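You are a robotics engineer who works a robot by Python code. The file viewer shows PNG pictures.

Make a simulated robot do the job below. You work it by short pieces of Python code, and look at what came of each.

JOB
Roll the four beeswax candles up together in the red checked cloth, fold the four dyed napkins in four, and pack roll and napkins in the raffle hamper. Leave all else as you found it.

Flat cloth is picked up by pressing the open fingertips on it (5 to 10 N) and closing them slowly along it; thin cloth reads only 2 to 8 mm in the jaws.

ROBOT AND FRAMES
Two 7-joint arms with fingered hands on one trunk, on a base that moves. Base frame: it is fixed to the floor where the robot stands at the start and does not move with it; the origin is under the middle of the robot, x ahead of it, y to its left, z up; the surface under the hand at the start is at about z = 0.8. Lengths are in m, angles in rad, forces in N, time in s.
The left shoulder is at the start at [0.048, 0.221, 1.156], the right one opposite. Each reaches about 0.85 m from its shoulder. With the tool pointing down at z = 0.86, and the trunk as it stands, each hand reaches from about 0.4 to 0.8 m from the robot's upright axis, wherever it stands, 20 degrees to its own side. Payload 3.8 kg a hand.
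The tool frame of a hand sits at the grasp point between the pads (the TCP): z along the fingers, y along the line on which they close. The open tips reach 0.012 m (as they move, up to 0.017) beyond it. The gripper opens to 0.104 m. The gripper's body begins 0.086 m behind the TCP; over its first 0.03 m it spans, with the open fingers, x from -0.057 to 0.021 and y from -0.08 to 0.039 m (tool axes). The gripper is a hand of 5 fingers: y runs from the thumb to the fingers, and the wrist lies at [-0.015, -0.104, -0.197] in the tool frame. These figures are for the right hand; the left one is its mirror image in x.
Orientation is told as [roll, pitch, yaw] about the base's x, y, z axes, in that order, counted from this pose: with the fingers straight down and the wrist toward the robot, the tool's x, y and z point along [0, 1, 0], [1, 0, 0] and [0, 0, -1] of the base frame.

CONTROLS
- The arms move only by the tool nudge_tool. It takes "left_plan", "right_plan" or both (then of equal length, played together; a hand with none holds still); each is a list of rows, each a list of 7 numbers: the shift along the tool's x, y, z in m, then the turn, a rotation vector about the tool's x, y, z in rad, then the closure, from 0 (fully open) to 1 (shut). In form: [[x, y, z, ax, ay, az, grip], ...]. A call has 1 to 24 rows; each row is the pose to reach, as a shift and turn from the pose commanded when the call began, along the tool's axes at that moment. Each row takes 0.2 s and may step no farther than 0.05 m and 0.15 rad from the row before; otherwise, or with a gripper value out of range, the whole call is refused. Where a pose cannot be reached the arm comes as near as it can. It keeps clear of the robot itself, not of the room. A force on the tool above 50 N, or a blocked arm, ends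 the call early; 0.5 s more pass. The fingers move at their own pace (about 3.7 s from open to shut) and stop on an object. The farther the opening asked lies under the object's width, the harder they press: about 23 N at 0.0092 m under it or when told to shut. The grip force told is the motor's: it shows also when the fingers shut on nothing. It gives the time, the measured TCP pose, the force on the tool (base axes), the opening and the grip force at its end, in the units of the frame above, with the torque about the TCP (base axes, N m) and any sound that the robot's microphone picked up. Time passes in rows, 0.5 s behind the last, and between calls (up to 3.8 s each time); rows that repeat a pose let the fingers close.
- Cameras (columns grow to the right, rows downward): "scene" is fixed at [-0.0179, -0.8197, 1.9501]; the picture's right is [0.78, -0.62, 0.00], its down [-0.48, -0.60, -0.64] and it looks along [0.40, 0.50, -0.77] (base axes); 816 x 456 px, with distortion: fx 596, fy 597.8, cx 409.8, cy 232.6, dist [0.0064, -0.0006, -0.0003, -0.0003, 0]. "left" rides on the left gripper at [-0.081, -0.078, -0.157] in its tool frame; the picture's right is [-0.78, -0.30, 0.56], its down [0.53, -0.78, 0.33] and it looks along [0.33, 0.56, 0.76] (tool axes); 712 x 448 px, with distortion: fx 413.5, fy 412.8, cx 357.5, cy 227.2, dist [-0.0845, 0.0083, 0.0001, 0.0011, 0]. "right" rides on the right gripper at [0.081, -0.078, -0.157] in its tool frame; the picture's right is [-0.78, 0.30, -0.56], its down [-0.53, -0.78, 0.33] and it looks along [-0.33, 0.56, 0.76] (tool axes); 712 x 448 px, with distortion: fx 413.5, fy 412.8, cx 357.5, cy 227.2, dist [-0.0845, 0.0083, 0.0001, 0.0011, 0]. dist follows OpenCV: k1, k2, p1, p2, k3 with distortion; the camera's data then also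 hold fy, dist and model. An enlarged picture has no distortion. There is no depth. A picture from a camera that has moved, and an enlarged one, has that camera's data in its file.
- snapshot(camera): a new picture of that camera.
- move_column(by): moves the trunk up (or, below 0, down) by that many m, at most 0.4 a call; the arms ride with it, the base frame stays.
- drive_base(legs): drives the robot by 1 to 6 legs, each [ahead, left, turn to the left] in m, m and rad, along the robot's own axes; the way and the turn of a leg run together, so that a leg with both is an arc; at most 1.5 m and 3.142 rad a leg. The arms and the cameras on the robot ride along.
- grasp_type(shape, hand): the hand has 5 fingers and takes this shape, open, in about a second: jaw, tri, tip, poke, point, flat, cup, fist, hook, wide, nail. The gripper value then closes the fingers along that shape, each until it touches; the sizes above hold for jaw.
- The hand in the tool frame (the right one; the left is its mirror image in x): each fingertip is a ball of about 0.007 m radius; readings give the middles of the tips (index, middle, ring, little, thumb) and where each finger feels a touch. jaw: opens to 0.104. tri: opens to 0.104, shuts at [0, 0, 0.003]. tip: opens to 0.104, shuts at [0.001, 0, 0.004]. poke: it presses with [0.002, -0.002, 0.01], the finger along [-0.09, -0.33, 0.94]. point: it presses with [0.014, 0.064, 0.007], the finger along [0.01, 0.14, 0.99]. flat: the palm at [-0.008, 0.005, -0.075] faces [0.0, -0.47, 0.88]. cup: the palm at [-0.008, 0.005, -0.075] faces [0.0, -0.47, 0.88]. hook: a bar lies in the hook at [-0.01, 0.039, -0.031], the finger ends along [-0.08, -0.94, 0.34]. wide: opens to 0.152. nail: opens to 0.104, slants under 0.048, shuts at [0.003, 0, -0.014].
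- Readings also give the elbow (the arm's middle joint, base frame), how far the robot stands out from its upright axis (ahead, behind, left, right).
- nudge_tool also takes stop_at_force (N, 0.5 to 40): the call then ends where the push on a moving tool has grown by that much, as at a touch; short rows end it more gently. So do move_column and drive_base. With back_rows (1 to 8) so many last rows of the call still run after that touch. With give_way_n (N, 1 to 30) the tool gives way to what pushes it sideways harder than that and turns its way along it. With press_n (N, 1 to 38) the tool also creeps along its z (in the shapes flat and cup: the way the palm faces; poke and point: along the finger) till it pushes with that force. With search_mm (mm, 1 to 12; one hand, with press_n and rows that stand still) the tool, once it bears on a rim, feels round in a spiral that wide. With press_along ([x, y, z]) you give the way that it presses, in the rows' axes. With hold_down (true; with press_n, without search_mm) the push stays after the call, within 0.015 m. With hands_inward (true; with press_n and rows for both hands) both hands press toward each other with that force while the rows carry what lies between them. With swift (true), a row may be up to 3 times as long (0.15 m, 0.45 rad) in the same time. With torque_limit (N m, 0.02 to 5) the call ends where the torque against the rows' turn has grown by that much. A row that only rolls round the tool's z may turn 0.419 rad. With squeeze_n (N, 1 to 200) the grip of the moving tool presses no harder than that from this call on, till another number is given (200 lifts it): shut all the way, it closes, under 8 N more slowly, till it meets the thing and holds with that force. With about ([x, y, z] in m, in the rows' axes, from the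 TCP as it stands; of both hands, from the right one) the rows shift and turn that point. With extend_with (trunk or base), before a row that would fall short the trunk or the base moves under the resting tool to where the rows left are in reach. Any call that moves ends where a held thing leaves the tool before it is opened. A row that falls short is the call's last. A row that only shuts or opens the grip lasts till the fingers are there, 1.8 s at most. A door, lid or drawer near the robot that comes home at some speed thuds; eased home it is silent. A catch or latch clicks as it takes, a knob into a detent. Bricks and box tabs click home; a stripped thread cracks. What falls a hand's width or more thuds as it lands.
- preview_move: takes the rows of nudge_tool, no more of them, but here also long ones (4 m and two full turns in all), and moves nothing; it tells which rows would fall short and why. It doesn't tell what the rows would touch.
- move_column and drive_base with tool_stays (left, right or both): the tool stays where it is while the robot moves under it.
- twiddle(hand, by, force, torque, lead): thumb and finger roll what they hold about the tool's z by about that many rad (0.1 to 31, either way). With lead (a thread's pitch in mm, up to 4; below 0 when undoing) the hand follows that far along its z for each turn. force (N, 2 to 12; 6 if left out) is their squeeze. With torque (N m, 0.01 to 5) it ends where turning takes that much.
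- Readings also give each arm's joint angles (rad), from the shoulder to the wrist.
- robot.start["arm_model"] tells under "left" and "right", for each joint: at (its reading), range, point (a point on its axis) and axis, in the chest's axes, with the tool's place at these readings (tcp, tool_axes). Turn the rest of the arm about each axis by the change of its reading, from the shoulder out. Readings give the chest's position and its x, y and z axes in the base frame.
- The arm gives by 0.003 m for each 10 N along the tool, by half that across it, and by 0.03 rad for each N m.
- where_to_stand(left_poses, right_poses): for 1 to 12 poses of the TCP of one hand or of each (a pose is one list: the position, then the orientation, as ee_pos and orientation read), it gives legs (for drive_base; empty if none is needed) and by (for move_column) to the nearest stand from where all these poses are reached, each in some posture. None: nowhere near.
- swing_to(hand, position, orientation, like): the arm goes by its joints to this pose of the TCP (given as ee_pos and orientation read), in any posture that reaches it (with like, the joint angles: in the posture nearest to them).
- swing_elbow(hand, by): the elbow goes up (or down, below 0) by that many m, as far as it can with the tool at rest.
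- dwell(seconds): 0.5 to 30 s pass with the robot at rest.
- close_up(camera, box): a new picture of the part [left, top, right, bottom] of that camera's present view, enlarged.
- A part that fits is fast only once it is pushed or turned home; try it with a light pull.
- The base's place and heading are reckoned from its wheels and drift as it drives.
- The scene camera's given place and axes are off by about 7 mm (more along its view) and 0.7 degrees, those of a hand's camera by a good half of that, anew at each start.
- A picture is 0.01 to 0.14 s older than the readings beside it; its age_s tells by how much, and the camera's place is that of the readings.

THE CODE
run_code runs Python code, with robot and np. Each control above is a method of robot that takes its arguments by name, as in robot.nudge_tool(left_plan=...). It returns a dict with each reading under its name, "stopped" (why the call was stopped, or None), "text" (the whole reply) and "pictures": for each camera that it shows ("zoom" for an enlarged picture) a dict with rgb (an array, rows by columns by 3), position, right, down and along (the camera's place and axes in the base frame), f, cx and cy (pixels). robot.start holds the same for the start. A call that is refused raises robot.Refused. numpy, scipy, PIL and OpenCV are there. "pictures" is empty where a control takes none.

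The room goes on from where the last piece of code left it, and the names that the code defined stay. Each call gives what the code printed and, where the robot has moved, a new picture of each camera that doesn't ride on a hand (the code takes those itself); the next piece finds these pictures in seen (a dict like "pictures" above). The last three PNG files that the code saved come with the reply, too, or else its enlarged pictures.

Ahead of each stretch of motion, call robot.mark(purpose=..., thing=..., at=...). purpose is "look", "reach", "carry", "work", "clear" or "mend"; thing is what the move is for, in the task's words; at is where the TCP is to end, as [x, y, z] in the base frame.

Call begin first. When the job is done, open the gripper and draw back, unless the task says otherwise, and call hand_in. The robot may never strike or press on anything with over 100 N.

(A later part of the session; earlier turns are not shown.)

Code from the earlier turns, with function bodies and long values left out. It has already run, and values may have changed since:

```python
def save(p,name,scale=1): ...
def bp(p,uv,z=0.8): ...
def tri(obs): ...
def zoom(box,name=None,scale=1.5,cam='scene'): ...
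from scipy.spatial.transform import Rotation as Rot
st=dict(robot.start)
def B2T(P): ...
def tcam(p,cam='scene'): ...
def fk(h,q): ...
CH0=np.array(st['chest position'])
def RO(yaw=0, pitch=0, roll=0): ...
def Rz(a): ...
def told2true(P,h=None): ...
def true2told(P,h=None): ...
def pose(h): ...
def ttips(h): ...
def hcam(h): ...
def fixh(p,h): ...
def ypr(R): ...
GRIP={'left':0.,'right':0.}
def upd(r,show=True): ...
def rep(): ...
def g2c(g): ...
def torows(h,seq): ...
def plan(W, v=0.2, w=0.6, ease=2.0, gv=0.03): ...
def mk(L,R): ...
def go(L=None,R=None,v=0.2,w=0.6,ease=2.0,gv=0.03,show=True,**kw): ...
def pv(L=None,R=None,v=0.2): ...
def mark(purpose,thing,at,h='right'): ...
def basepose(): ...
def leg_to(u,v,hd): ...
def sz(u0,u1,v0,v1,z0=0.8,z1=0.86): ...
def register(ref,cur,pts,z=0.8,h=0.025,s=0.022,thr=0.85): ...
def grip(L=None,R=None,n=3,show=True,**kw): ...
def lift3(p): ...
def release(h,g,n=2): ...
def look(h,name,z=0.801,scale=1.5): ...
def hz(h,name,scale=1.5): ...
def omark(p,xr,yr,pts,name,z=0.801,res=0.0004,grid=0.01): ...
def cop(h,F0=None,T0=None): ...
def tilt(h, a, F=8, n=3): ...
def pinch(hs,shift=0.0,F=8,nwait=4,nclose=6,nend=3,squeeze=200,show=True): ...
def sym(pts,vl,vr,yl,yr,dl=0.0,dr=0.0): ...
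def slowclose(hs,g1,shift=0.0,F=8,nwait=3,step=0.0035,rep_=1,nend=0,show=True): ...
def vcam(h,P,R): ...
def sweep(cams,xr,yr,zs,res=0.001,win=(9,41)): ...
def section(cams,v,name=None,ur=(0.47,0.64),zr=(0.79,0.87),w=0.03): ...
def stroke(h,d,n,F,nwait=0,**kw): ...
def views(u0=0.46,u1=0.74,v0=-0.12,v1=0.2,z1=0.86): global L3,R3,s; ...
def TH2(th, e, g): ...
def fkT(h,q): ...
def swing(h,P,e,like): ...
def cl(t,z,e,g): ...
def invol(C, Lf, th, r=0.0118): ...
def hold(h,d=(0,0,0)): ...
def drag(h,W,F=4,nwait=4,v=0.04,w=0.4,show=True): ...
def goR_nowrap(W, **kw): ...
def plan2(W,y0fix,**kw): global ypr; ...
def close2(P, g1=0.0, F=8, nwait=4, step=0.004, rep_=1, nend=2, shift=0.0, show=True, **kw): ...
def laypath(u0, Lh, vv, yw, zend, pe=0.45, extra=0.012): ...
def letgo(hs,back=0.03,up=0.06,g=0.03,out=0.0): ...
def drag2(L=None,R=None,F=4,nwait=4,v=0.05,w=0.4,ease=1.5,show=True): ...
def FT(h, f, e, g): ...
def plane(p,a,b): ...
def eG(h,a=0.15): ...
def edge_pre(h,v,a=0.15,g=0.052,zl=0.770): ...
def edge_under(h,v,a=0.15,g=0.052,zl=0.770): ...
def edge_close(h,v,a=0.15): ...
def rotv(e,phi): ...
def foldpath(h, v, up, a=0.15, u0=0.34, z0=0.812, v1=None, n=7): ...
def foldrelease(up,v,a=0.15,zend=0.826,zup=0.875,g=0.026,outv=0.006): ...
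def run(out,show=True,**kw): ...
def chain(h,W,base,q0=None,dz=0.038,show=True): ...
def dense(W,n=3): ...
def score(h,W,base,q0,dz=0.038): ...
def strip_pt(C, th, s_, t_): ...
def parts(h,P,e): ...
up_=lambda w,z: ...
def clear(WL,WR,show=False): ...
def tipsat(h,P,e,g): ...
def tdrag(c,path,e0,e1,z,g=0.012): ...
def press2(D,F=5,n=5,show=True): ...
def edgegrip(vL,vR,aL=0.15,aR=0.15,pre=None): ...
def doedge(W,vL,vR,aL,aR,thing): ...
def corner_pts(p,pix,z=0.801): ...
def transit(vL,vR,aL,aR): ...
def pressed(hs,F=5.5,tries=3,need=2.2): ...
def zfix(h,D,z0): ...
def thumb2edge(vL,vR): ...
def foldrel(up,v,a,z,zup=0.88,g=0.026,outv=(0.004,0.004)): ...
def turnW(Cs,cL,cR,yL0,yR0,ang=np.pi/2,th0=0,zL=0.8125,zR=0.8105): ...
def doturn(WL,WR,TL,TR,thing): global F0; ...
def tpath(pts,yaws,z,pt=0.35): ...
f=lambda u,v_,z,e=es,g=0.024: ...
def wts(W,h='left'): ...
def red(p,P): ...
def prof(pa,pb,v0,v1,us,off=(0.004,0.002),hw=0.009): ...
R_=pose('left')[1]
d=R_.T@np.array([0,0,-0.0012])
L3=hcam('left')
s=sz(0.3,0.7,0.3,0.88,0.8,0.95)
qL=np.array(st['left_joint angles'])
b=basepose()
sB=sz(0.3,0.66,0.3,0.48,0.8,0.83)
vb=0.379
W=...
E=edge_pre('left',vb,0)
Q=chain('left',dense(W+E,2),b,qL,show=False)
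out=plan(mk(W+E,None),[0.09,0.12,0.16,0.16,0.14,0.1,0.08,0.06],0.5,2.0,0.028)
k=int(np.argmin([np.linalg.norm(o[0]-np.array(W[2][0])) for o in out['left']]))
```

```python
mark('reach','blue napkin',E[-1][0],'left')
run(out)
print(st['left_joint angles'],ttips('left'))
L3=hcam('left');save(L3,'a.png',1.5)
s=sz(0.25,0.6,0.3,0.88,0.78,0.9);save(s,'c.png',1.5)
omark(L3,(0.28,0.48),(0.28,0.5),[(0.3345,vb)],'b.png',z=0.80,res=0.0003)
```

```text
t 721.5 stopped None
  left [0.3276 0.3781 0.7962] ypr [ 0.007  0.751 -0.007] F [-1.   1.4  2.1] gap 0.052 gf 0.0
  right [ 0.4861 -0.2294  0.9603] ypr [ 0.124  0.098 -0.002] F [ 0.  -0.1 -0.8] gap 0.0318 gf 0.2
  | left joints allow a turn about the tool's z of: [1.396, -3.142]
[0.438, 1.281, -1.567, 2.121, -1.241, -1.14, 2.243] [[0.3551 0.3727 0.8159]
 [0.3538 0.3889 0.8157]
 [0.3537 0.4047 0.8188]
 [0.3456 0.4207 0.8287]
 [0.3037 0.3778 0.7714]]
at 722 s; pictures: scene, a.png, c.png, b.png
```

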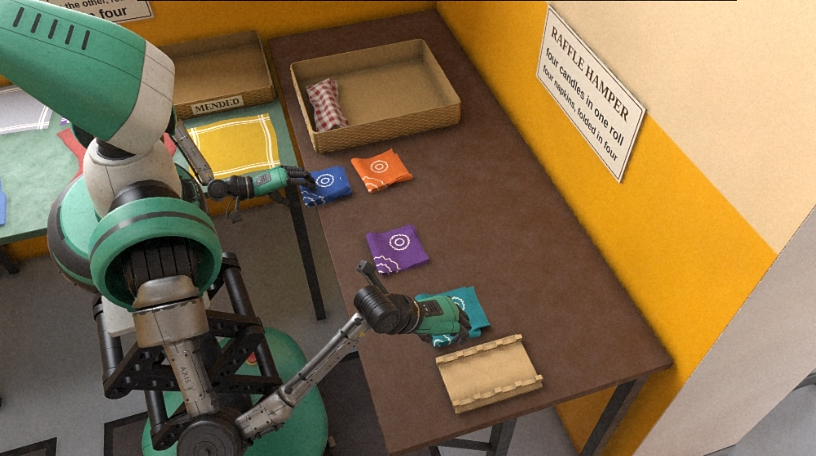

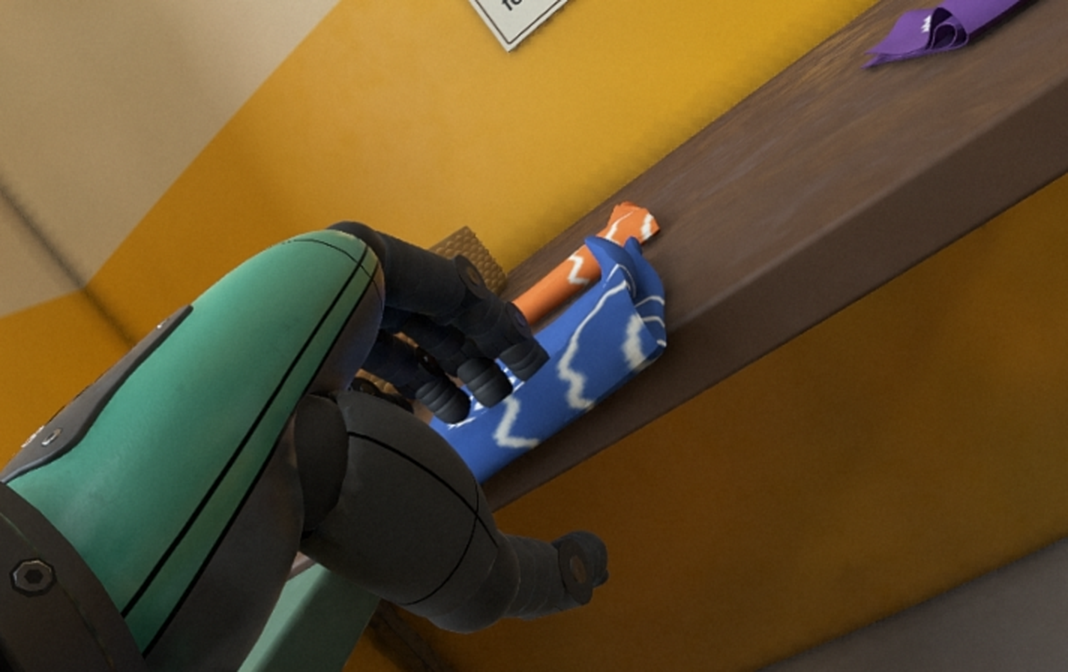

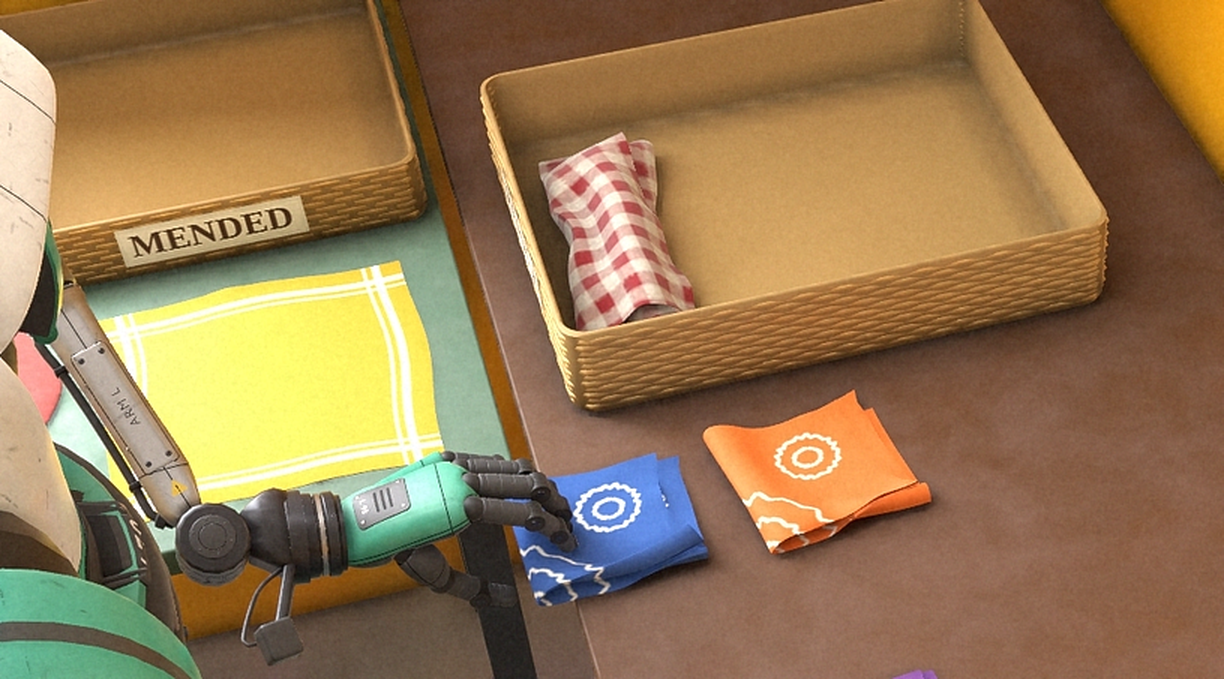

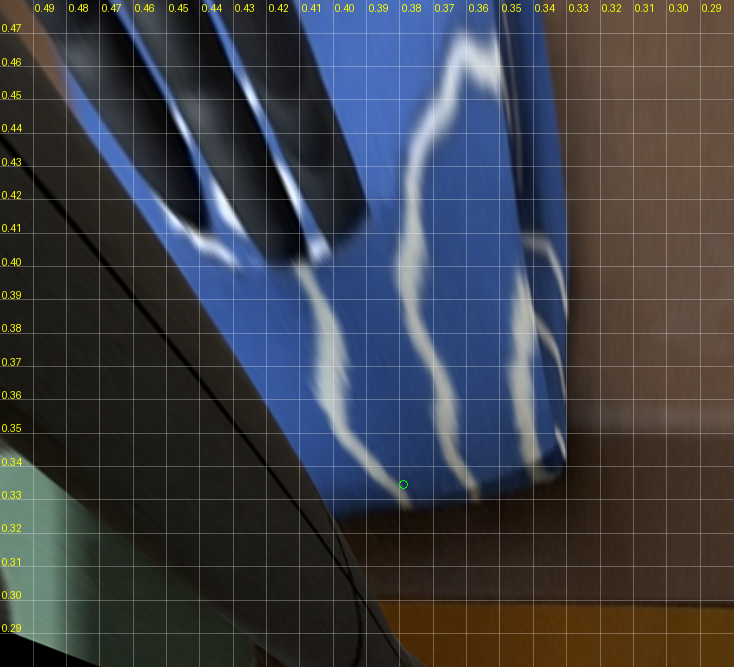

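```python
mark('reach','blue napkin',edge_close('left',vb,0)[-1][0],'left')
r=go(edge_under('left',vb,0),v=0.06,gv=0.026)
Fm=B2T(st['left_ft_force'])-np.array([-1,1.3,2.0]);print(Fm)
if not r['stopped'] and np.linalg.norm(Fm)<4:
    go(edge_close('left',vb,0),v=0.06,gv=0.024,squeeze_n=200,show=False)
    grip(L=0,n=1)
L3=hcam('left');save(L3,'a.png',1.5)
s=sz(0.28,0.5,0.3,0.48,0.78,0.86);save(s,'c.png',1.5)
```

```text
t 723.7 stopped None
  left [0.3569 0.379  0.8183] ypr [-0.002  0.752  0.006] F [-0.8  1.4  1.8] gap 0.0505 gf 0.1
  right [ 0.4862 -0.2294  0.9602] ypr [ 0.124  0.098 -0.002] F [-0.1 -0.4 -0.6] gap 0.0318 gf 0.1
  | left joints allow a turn about the tool's z of: [1.222, -3.142]
[ 0.1517  0.0894 -0.2   ]
t 727.2 stopped None
  left [0.3388 0.3794 0.8171] ypr [ 0.007  0.756 -0.005] F [0.1 1.7 7. ] gap 0.0 gf 23.2
  right [ 0.4862 -0.2297  0.96  ] ypr [ 0.124  0.098 -0.002] F [ 0.  -0.1 -0.8] gap 0.0318 gf 0.0
  | left_mean force: [0.75, 1.56, 7.09] | right_mean force: [-0.06, -0.07, -0.69] | left joints allow a turn about the tool's z of: [1.222, -3.142]
at 727 s; pictures: scene, a.png, c.png
```

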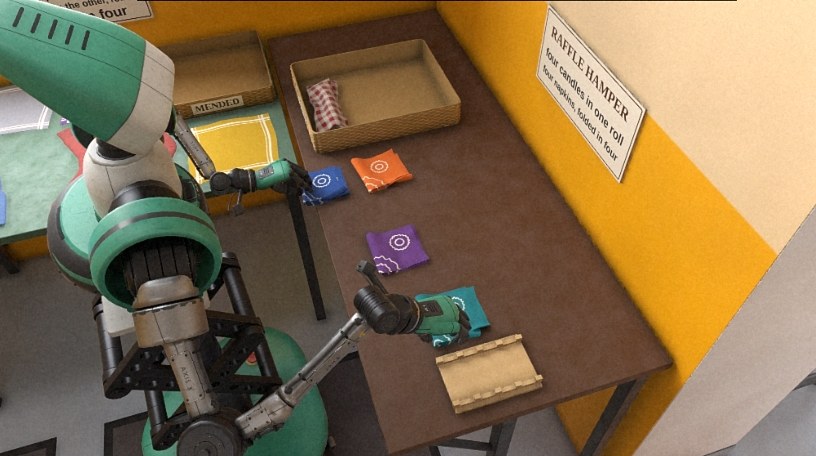

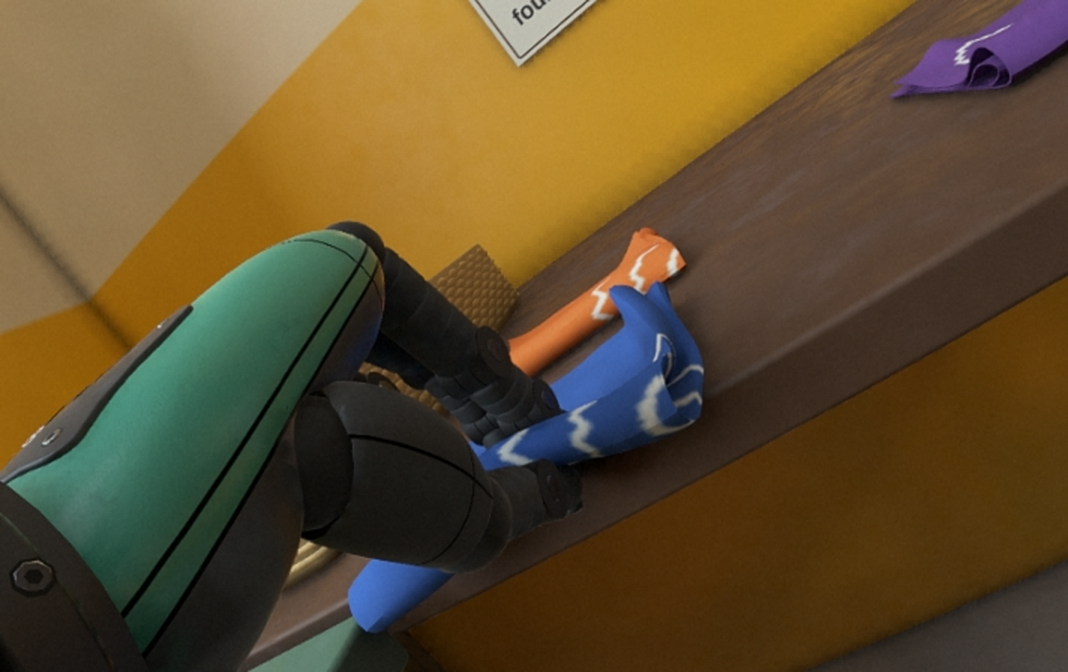

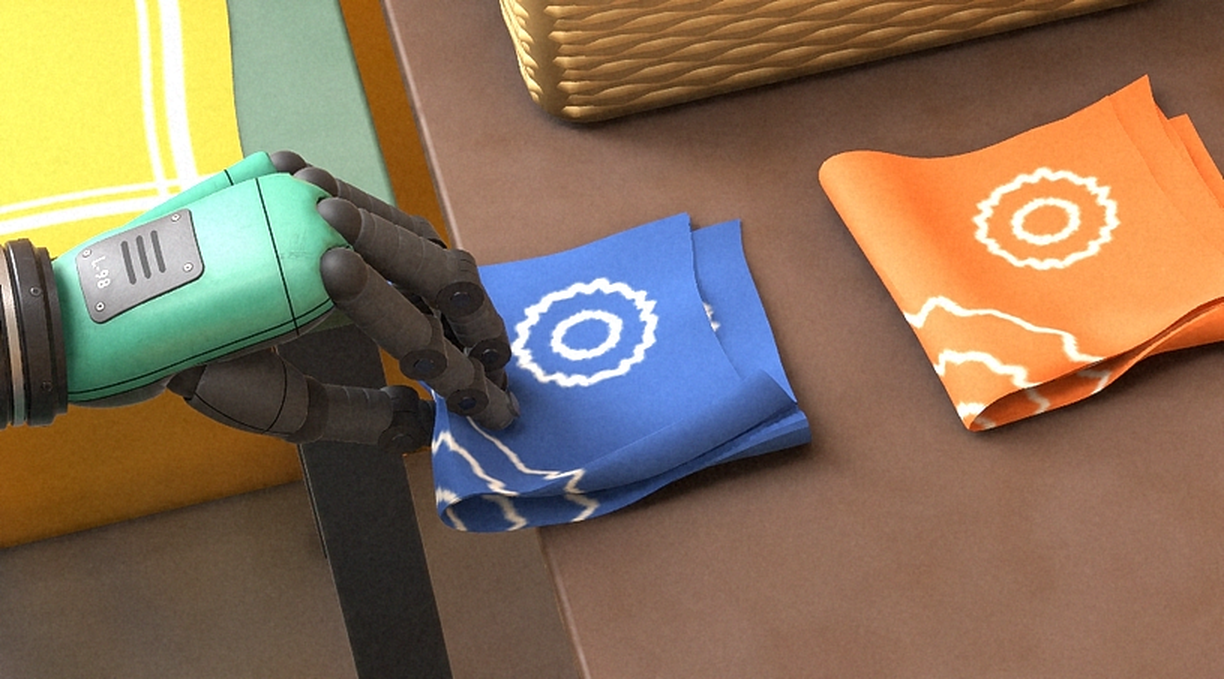

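```python
mark('carry','blue napkin',(0.45,0.385,1.0),'left')
W=[((0.345,0.38,0.845),(0,0.75,0),None),((0.39,0.382,0.91),(0,0.72,0),None),((0.44,0.385,0.96),(0,0.7,0),None),((0.47,0.39,1.0),(0,0.7,0),None)]
pv(W)
go(W,v=0.12)
L3=hcam('left');save(L3,'a.png',1.5)
s=sz(0.35,0.6,0.3,0.48,0.82,1.03);save(s,'c.png',1.5)
```

```text
7 rows; every row is in reach
left fingertips at the last pose, as now bent (base frame): [[0.584, 0.196, 0.996], [0.589, 0.211, 0.996], [0.59, 0.23, 0.996], [0.589, 0.245, 1.008], [0.574, 0.206, 0.986]]
t 729.8 stopped None
  left [0.471  0.3881 0.9975] ypr [-0.005  0.693  0.   ] F [-0.9  1.4  1.8] gap 0.0 gf 23.2
  right [ 0.4864 -0.2296  0.9601] ypr [ 0.124  0.098 -0.002] F [-0.1 -0.1 -0.7] gap 0.0318 gf 0.0
  | left joints allow a turn about the tool's z of: [0.524, -1.92]
at 730 s; pictures: scene, a.png, c.png
```

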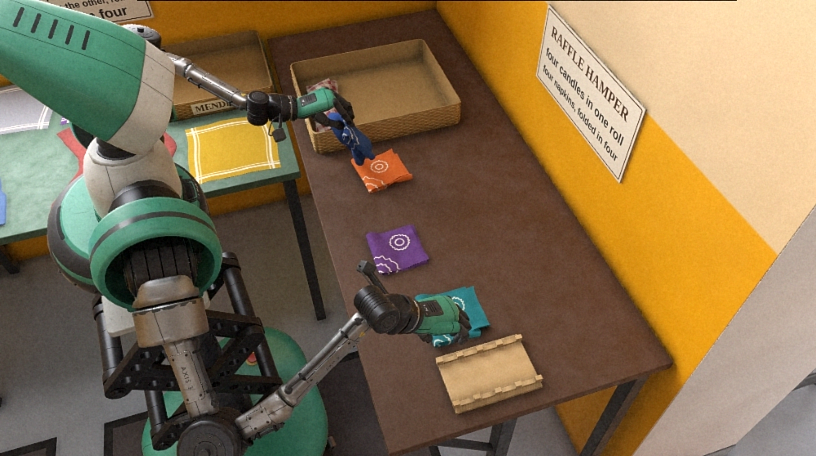

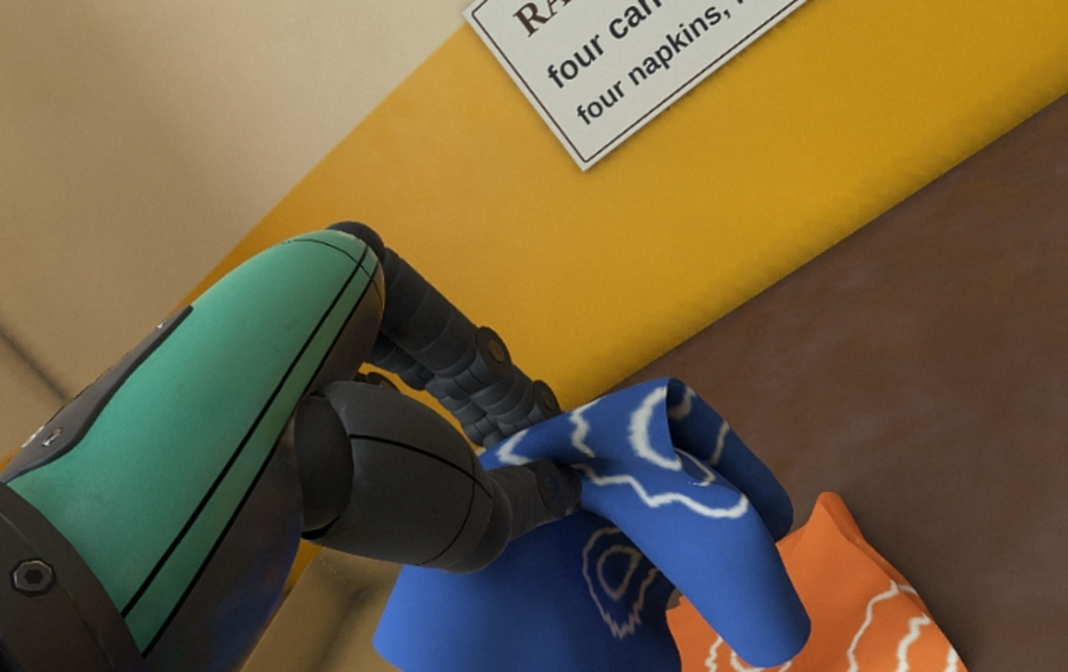

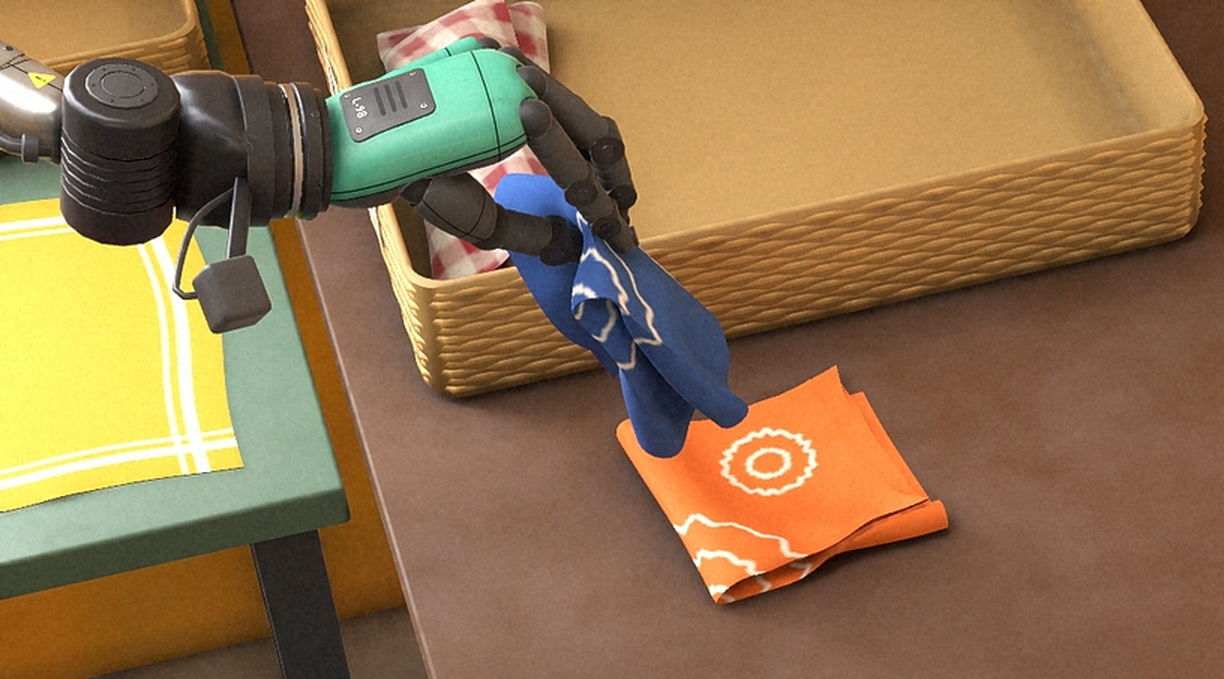

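```python
p=pose('left')[0]
for a_,b_ in[((790,655),(665,452)),((792,522),(742,412)),((668,385),(585,300)),((378,640),(500,182))]:
    X,e_=tri([(L3,np.array(a_)/1.5),(s,np.array(b_)/1.5)]);print(np.round(X-p,3),e_)
qL=np.array(st['left_joint angles']);print(qL,CH0)
def shw(P,e,b,dz=0.038):
    pit=0.132-1.05*dz
    Rb=Rz(b[2]);c=np.array([b[0],b[1],0])+Rb@np.array([0.0084-0.33*dz,0,1.1656+dz])
    sh=c+Rb@Rot.from_euler('y',pit).as_matrix()@(Rot.from_euler('y',0.132).as_matrix().T@(np.array([0.048,0.221,1.156])-np.array([0.0084,0,1.1656])))
    w=np.array(P)+RO(*np.r_[e,0,0][:3])@np.array([0.015,-0.104,-0.197])
    return round(float(np.linalg.norm(w-sh)),3)
for b in[(0.12,0.12,0),(0.12,0.13,-0.15),(0.13,0.13,-0.3),(0.12,0.15,-0.3)]:
  for dz in(0.038,-0.06):
    print(b,dz,[shw((0.785,0.77,0.925),(y,0.75),b,dz) for y in(0,0.1,0.2)],[shw((0.69,0.77,0.83),(y,0.6),b,dz) for y in(0,0.1,0.2)],shw((0.785,0.61,0.925),(0,0.75),b,dz),shw((0.65,0.77,0.925),(0,0.7),b,dz),shw((0.55,0.77,0.83),(0,0.3),b,dz))
```

```text
[ 0.015 -0.014 -0.131] [array([1.1, 0.7]), array([ 0.3, -0.8])]
[ 0.048 -0.037 -0.1  ] [array([-5.3, -2.8]), array([-1.2,  4.5])]
[-0.021 -0.05   0.006] [array([4.3, 1.5]), array([-0. , -2.4])]
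[-0.038  0.06  -0.007] [array([2.8, 0.1]), array([-0.8, -1.5])]
[ 0.843  1.408 -1.15   2.346 -0.225 -0.803  1.613] [ 0.0084 -0.0001  1.1656]
(0.12, 0.12, 0) 0.038 [0.641, 0.627, 0.614] [0.616, 0.601, 0.589] 0.543 0.561 0.544
(0.12, 0.12, 0) -0.06 [0.597, 0.581, 0.567] [0.562, 0.547, 0.532] 0.49 0.52 0.501
(0.12, 0.13, -0.15) 0.038 [0.619, 0.604, 0.591] [0.597, 0.582, 0.569] 0.517 0.543 0.529
(0.12, 0.13, -0.15) -0.06 [0.578, 0.562, 0.547] [0.547, 0.531, 0.516] 0.466 0.507 0.49
(0.13, 0.13, -0.3) 0.038 [0.604, 0.588, 0.574] [0.587, 0.571, 0.557] 0.495 0.536 0.526
(0.13, 0.13, -0.3) -0.06 [0.569, 0.551, 0.536] [0.543, 0.526, 0.51] 0.448 0.506 0.494
(0.12, 0.15, -0.3) 0.038 [0.595, 0.579, 0.566] [0.576, 0.561, 0.548] 0.49 0.523 0.512
(0.12, 0.15, -0.3) -0.06 [0.558, 0.541, 0.526] [0.531, 0.514, 0.499] 0.442 0.492 0.478
at 730 s; pictures: none, as the robot has not moved
```

```python
zz=tcam(zoom([60,200,340,456]));save(zz,'a.png',1.5);print(zz['rgb'].shape,basepose())
```

```text
(453, 816, 3) [-0.0066  0.1103  0.1148]
at 730 s; pictures: a.png
```

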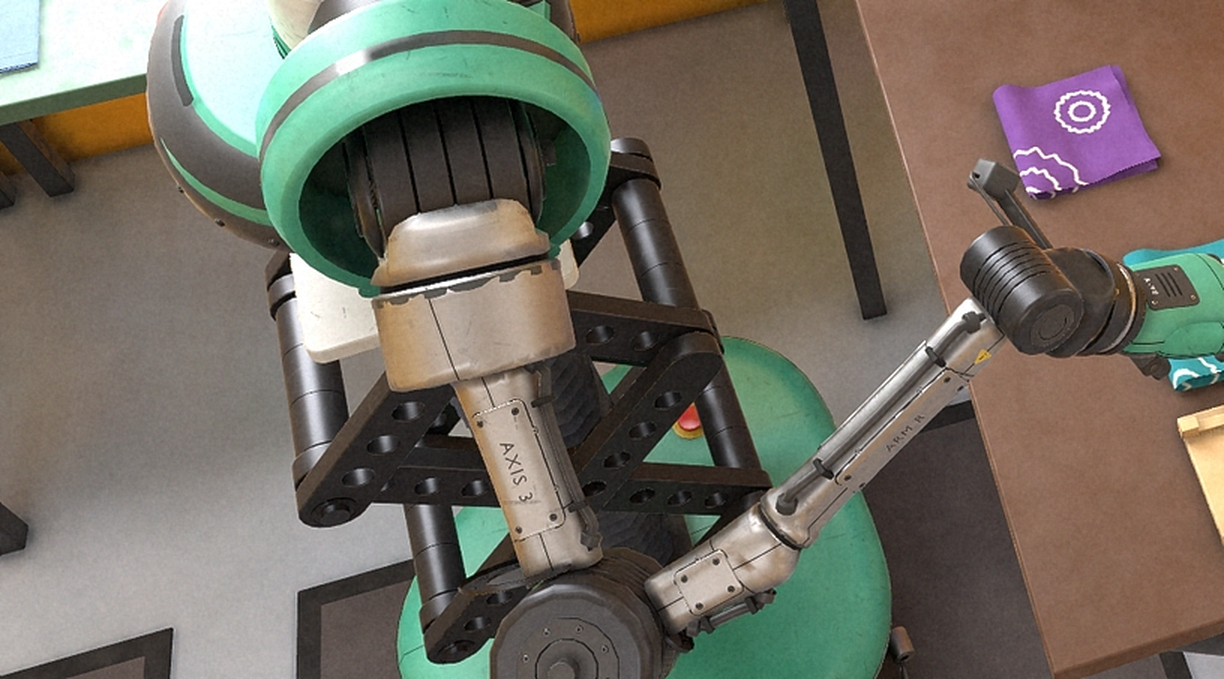

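```python
b=basepose()
def rel(px,z): 
    P=bp(zz,np.array(px)/1.5,z);return np.round(Rz(-b[2])@(P-np.r_[b[:2],0]),3)
for z in(0.6,0.65,0.7,0.75,0.8): print(z,rel((648,150),z),rel((722,350),z),'rear',rel((268,270),z),rel((300,510),z))
for z in(0.2,0.25,0.3): print(z,[rel(p_,z)[:2] for p_ in[(730,338),(800,365),(860,480),(890,600),(885,670),(400,620),(410,580)]])
print('green leg foot',bp(zz,np.array([875,315])/1.5,0))
```

```text
0.6 [0.141 0.27  0.6  ] [ 0.148 -0.007  0.6  ] rear [-0.251  0.279  0.6  ] [-0.249 -0.01   0.6  ]
0.65 [0.142 0.226 0.65 ] [ 0.149 -0.04   0.65 ] rear [-0.235  0.235  0.65 ] [-0.233 -0.043  0.65 ]
0.7 [0.144 0.183 0.7  ] [ 0.15  -0.074  0.7  ] rear [-0.219  0.191  0.7  ] [-0.217 -0.076  0.7  ]
0.75 [0.145 0.139 0.75 ] [ 0.151 -0.107  0.75 ] rear [-0.203  0.147  0.75 ] [-0.201 -0.109  0.75 ]
0.8 [0.147 0.096 0.8  ] [ 0.153 -0.14   0.8  ] rear [-0.187  0.104  0.8  ] [-0.186 -0.143  0.8  ]
0.2 [array([0.152, 0.272]), array([0.222, 0.197]), array([0.242, 0.015]), array([ 0.226, -0.14 ]), array([ 0.195, -0.213]), array([-0.287,  0.068]), array([-0.27 ,  0.112])]
0.25 [array([0.153, 0.238]), array([0.221, 0.165]), array([ 0.24 , -0.011]), array([ 0.225, -0.161]), array([ 0.194, -0.232]), array([-0.274,  0.041]), array([-0.257,  0.083])]
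0.3 [array([0.154, 0.205]), array([0.22 , 0.134]), array([ 0.238, -0.037]), array([ 0.223, -0.183]), array([ 0.194, -0.252]), array([-0.26 ,  0.013]), array([-0.244,  0.054])]
green leg foot [0.2998 0.5047 0.    ]
at 730 s; pictures: none, as the robot has not moved
```

```python
mark('carry','blue napkin',(0.652,0.775,0.831),'left')
upd(robot.drive_base(legs=[leg_to(0.12,0.18,-0.08)]));print(basepose())
def lay(u0,v,pe=0.55,zf=0.808,yw=0.0,ps=0.85):
    d=[(0.0,0.155,0),(-0.005,0.124,0),(-0.04,0.107,0.17),(-0.08,0.08,0.43),(-0.117,0.047,0.77),(-0.133,0.023,1)]
    return [((u0+a*np.cos(yw),v+a*np.sin(yw),zf+z),(yw,ps+(pe-ps)*k,0),None) for a,z,k in d]
LP=lay(0.785,0.772)
W=[((0.665,0.47,1.03),(-0.08,0.75,0),None),((0.73,0.66,1.03),(0,0.8,0),None),((0.775,0.76,0.995),(0,0.85,0),None)]+LP
qL=np.array(st['left_joint angles'])
chain('left',W,basepose(),qL)
pv(W)
```

```text
t 732.7 stopped None
  left [0.6442 0.3689 0.9956] ypr [-0.192  0.693 -0.002] F [-0.8  1.4  1.8] gap 0.0 gf 22.9
  right [ 0.5435 -0.2412  0.961 ] ypr [-0.065  0.096 -0.005] F [-0.4 -0.  -0.7] gap 0.0318 gf 0.1
[ 0.121   0.1804 -0.0672]
[0.665 0.47  1.03 ] [ 0.92  1.69 -1.14  2.31 -0.29 -0.65  1.85] err 0.000 0.000 elbow [0.21 0.69 1.21]
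[0.73 0.66 1.03] [ 1.04  1.68 -1.25  1.75 -0.97 -0.26  2.59] err 0.000 0.000 elbow [0.21 0.69 1.2 ]
[0.775 0.76  0.995] [ 0.34  1.37 -0.4   1.33 -1.57 -0.14  2.97] err 0.009 0.121 elbow [0.24 0.68 1.13]
[0.785 0.772 0.963] [ 0.57  1.33 -0.69  1.23 -1.57 -0.2   2.97] err 0.013 0.156 elbow [0.26 0.67 1.12]
[0.78  0.772 0.932] [ 0.57  1.3  -0.76  1.2  -1.57 -0.27  2.97] err 0.014 0.167 elbow [0.26 0.67 1.12]
[0.745 0.772 0.915] [ 0.24  1.35 -0.48  1.3  -1.57 -0.26  2.97] err 0.012 0.155 elbow [0.24 0.68 1.12]
[0.705 0.772 0.888] [-0.18  1.37 -0.13  1.38 -1.57 -0.24  2.97] err 0.011 0.145 elbow [0.21 0.68 1.13]
[0.668 0.772 0.855] [-0.48  1.37  0.1   1.43 -1.57 -0.21  2.97] err 0.010 0.138 elbow [0.19 0.68 1.13]
[0.652 0.772 0.831] [-0.5   1.37  0.08  1.42 -1.57 -0.18  2.97] err 0.010 0.135 elbow [0.19 0.68 1.13]
18 rows; every row is in reach
left fingertips at the last pose, as now bent (base frame): [[0.883, 0.493, 0.832], [0.888, 0.508, 0.831], [0.889, 0.527, 0.833], [0.889, 0.542, 0.845], [0.873, 0.503, 0.825]]
at 733 s; pictures: scene
```

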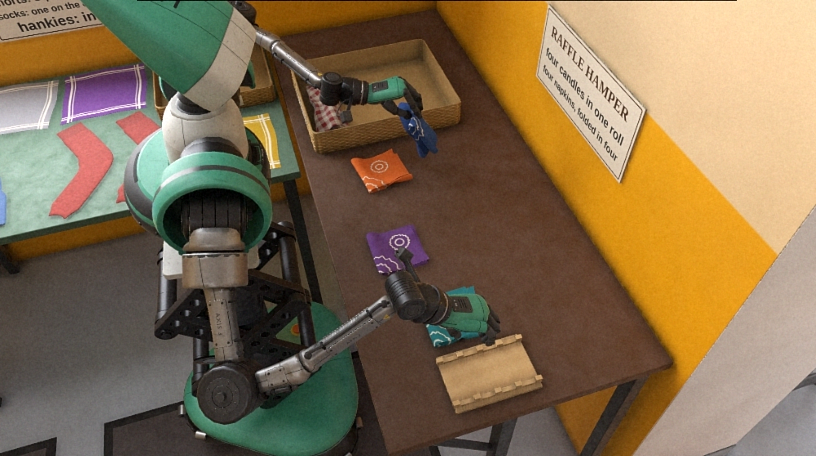

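```python
for ps,pe in[(0.6,0.5),(0.5,0.45),(0.4,0.4)]:
    LP=lay(0.785,0.772,pe=pe,ps=ps)
    W=[((0.665,0.47,1.03),(-0.08,0.55,0),None),((0.73,0.66,1.03),(0,ps-0.05,0),None),((0.775,0.76,0.995),(0,ps,0),None)]+LP
    Q=chain('left',dense([(pose('left')[0],ypr(pose('left')[1]),None)]+W,3),basepose(),qL,show=False)
    print(ps,pe);print(np.round(np.array(Q)[::3],2));print([shw(w[0],w[1],basepose()) for w in W])
    pv(W)
```

```text
0.6 0.5
[[ 0.86  1.45 -1.13  2.39 -0.23 -0.8   1.63]
 [ 0.95  1.66 -1.01  2.29  0.3  -0.64  1.37]
 [ 0.76  1.67 -0.83  1.71  0.97 -0.21  0.69]
 [ 0.62  1.32 -0.48  1.15  2.07 -0.34 -0.76]
 [ 0.67  1.18 -0.43  0.98  2.09 -0.4  -0.94]
 [ 0.6   1.12 -0.36  0.95  2.14 -0.4  -1.06]
 [ 0.32  1.19 -0.21  1.09  2.26 -0.34 -1.09]
 [-0.    1.2   0.03  1.2   2.33 -0.31 -1.17]
 [-0.21  1.14  0.2   1.26  2.34 -0.32 -1.22]
 [-0.24  1.09  0.21  1.25  2.34 -0.33 -1.26]]
[0.324, 0.462, 0.562, 0.584, 0.588, 0.569, 0.553, 0.543, 0.544]
18 rows; every row is in reach
left fingertips at the last pose, as now bent (base frame): [[0.883, 0.493, 0.832], [0.888, 0.508, 0.831], [0.889, 0.527, 0.833], [0.89, 0.541, 0.846], [0.872, 0.503, 0.825]]
0.5 0.45
[[ 0.86  1.45 -1.13  2.39 -0.23 -0.8   1.63]
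 [ 0.95  1.66 -1.01  2.29  0.3  -0.64  1.37]
 [ 0.88  1.62 -0.87  1.67  1.27 -0.38  0.36]
 [ 0.85  1.33 -0.71  1.11  1.93 -0.43 -0.58]
 [ 0.85  1.21 -0.66  0.95  1.99 -0.46 -0.77]
 [ 0.77  1.18 -0.61  0.92  2.06 -0.44 -0.88]
 [ 0.51  1.29 -0.5   1.08  2.23 -0.35 -0.94]
 [ 0.1   1.34 -0.21  1.2   2.46 -0.28 -1.12]
 [-0.23  1.27  0.08  1.26  2.51 -0.27 -1.23]
 [-0.26  1.21  0.11  1.26  2.49 -0.28 -1.28]]
[0.324, 0.47, 0.568, 0.588, 0.591, 0.571, 0.553, 0.543, 0.544]
18 rows; every row is in reach
left fingertips at the last pose, as now bent (base frame): [[0.883, 0.493, 0.831], [0.887, 0.508, 0.831], [0.889, 0.527, 0.833], [0.89, 0.541, 0.846], [0.872, 0.503, 0.826]]
0.4 0.4
[[ 0.86  1.45 -1.13  2.39 -0.23 -0.8   1.63]
 [ 0.95  1.66 -1.01  2.29  0.3  -0.64  1.37]
 [ 0.95  1.56 -0.86  1.62  1.36 -0.56  0.24]
 [ 0.98  1.29 -0.76  1.05  1.76 -0.57 -0.47]
 [ 0.98  1.18 -0.73  0.89  1.82 -0.58 -0.64]
 [ 0.9   1.16 -0.7   0.87  1.89 -0.54 -0.72]
 [ 0.68  1.3  -0.66  1.05  2.04 -0.42 -0.73]
 [ 0.33  1.41 -0.51  1.19  2.37 -0.3  -0.95]
 [-0.18  1.39 -0.08  1.26  2.63 -0.25 -1.22]
 [-0.26  1.32  0.01  1.26  2.62 -0.25 -1.3 ]]
[0.324, 0.481, 0.575, 0.595, 0.597, 0.575, 0.556, 0.544, 0.544]
18 rows; every row is in reach
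left fingertips at the last pose, as now bent (base frame): [[0.883, 0.493, 0.831], [0.887, 0.508, 0.831], [0.889, 0.527, 0.833], [0.891, 0.541, 0.846], [0.871, 0.504, 0.826]]
at 734 s; pictures: scene
```

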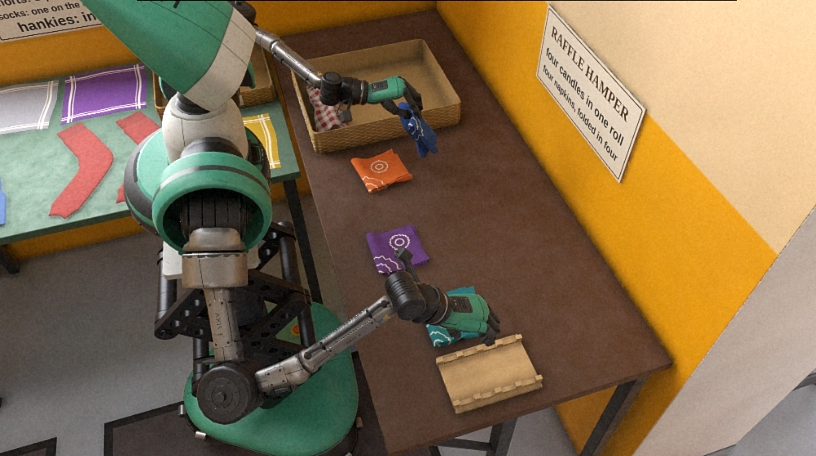

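```python
LP=lay(0.787,0.772,pe=0.5,ps=0.57)
W=[((0.67,0.47,1.035),(-0.08,0.52,0),None),((0.73,0.66,1.03),(0,0.45,0),None),((0.772,0.755,0.995),(0,0.52,0),None),LP[0]]
mark('carry','blue napkin',LP[-1][0],'left')
go(W,v=0.15,w=0.5,ease=3)
print(st['left_joint angles'],st['left_elbow'])
L3=hcam('left');save(L3,'a.png',1.5)
s=sz(0.6,0.85,0.65,0.88,0.8,1.0);save(s,'c.png',1.5)
```

```text
t 738.7 stopped None
  left [0.785  0.7704 0.9663] ypr [-0.002  0.567 -0.002] F [-0.8  1.3  1.7] gap 0.0 gf 23.0
  right [ 0.5433 -0.2422  0.9611] ypr [-0.065  0.098 -0.003] F [ 0.1  0.1 -0.9] gap 0.0318 gf 0.1
  | left joints allow a turn about the tool's z of: [0.349, 0.0]
[0.813, 1.274, -0.768, 1.038, 2.199, -0.325, -0.878] [0.4921, 0.5309, 1.132]
at 739 s; pictures: scene, a.png, c.png
```

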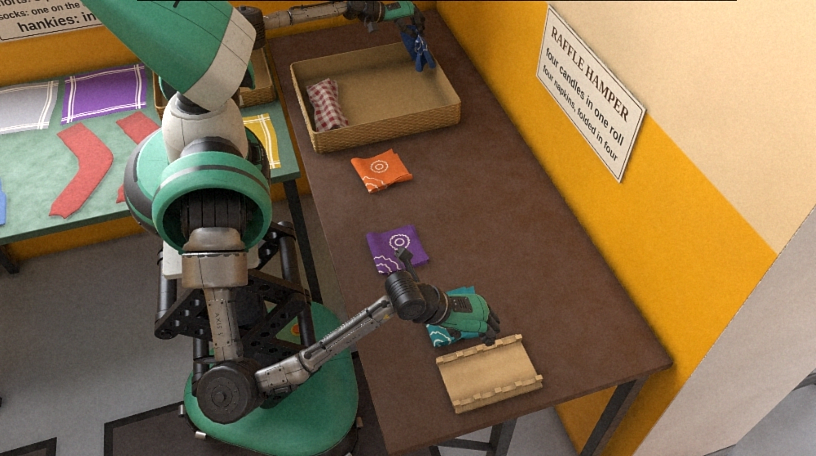

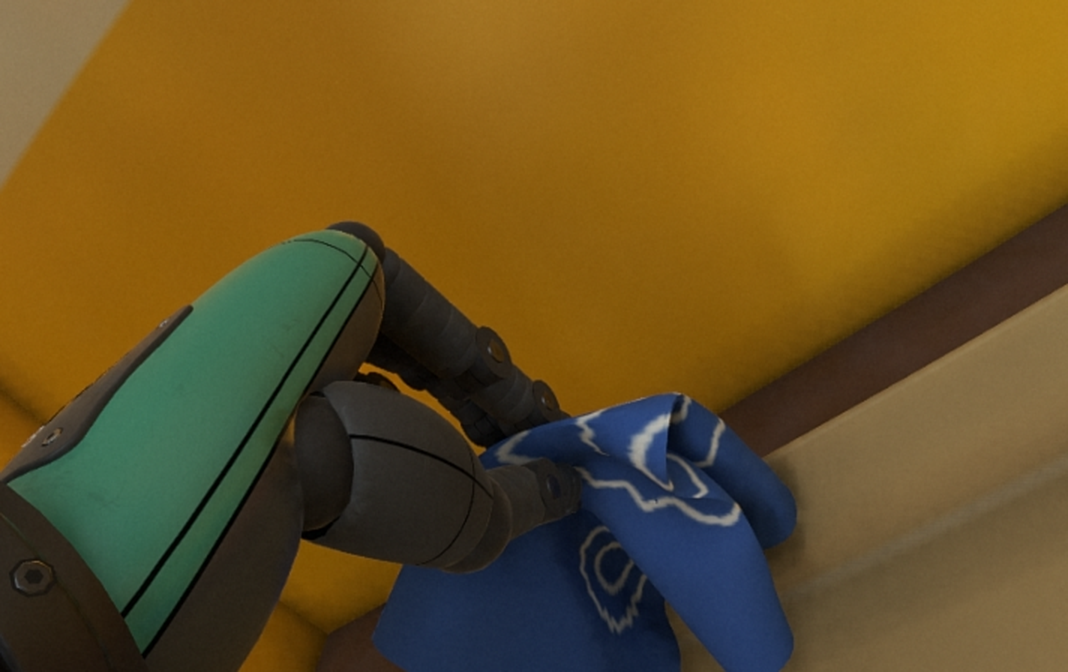

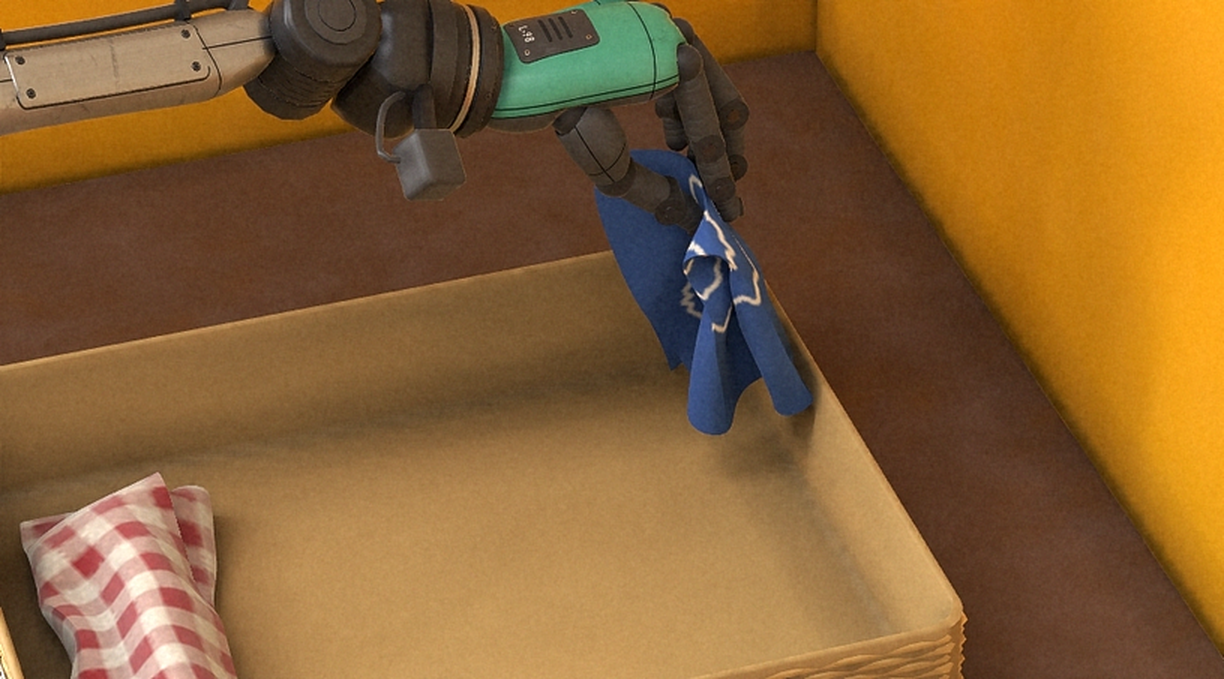

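```python
mark('carry','blue napkin',LP[-1][0],'left')
go(LP[1:4],v=0.07)
print(st['left_joint angles'])
L3=hcam('left');save(L3,'a.png',1.5)
s=sz(0.6,0.85,0.65,0.88,0.8,0.95);save(s,'c.png',1.5)
```

```text
t 741.4 stopped None
  left [0.7074 0.7717 0.888 ] ypr [-0.005  0.545  0.007] F [-0.9  1.2  1.7] gap 0.0 gf 23.0
  right [ 0.5435 -0.2421  0.9612] ypr [-0.065  0.098 -0.005] F [ 0.  -0.1 -0.9] gap 0.0318 gf 0.2
  | left joints allow a turn about the tool's z of: [0.873, -0.349]
[-0.035, 1.269, -0.059, 1.25, 2.423, -0.236, -1.175]
at 741 s; pictures: scene, a.png, c.png
```

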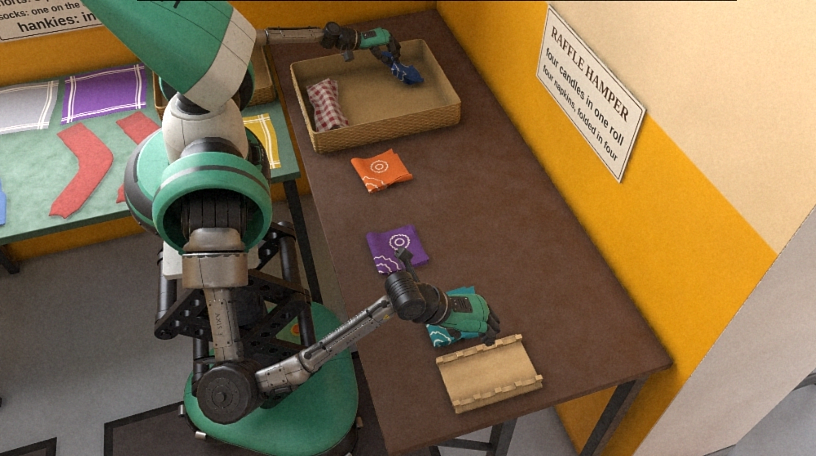

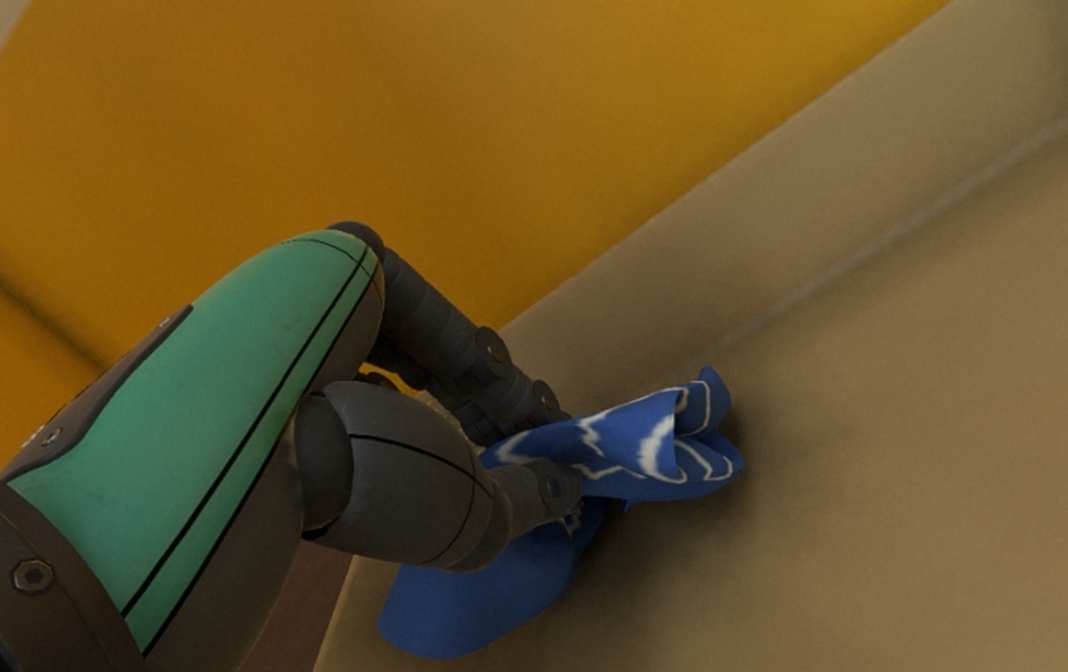

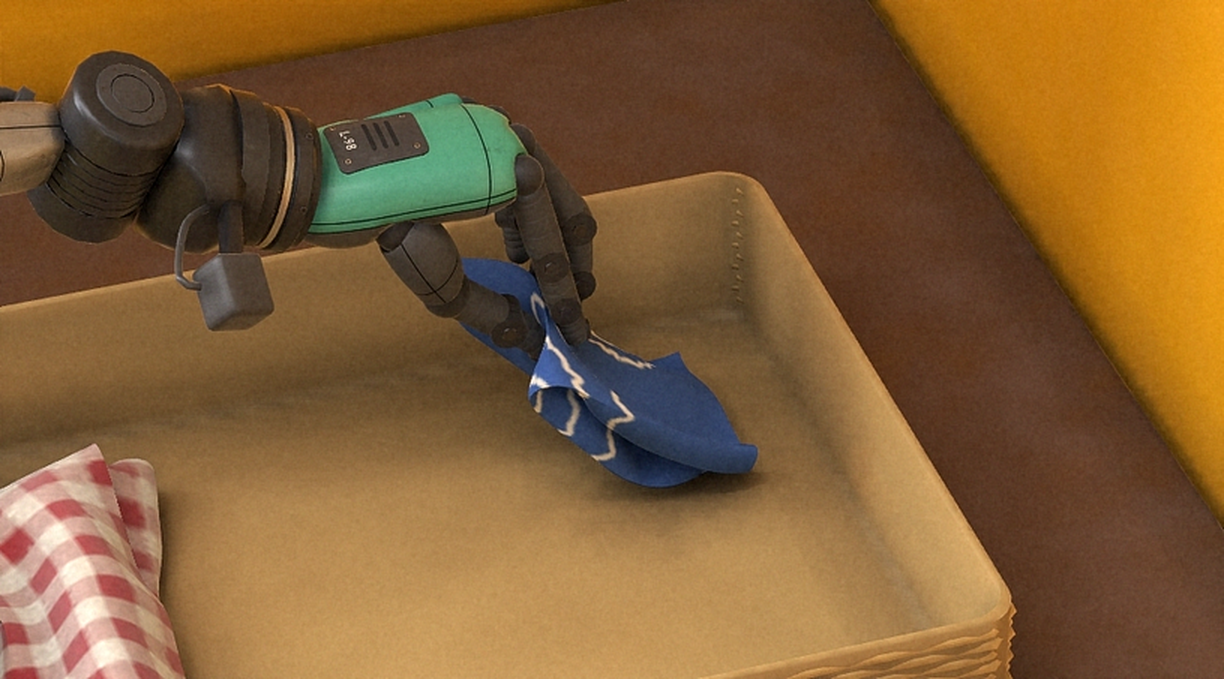

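```python
for px,z in[((755,460),0.82),((660,485),0.812),((680,355),0.815),((700,475),0.812)]: print(np.round(bp(s,np.array(px)/1.5,z),3))
go([((0.673,0.773,0.856),(0,0.52,0),None),((0.655,0.774,0.831),(0,0.5,0),None)],v=0.06)
print(st['left_joint angles'],ttips('left'))
L3=hcam('left');save(L3,'a.png',1.5)
s=sz(0.6,0.85,0.65,0.88,0.8,0.92);save(s,'c.png',1.5)
```

```text
[0.782 0.73  0.82 ]
[0.738 0.737 0.812]
[0.776 0.826 0.815]
[0.758 0.738 0.812]
t 743.5 stopped None
  left [0.6553 0.773  0.8319] ypr [ 0.002  0.499 -0.002] F [-0.5  1.2  3.7] gap 0.0 gf 23.2
  right [ 0.5433 -0.2424  0.961 ] ypr [-0.065  0.096 -0.003] F [ 0.   0.  -0.7] gap 0.0318 gf 0.0
  | left joints allow a turn about the tool's z of: [0.873, -0.524]
[-0.288, 1.136, 0.175, 1.29, 2.402, -0.269, -1.278] [[0.6605 0.766  0.8289]
 [0.66   0.7827 0.8293]
 [0.6557 0.8    0.8312]
 [0.652  0.8151 0.8431]
 [0.647  0.773  0.8231]]
at 744 s; pictures: scene, a.png, c.png
```

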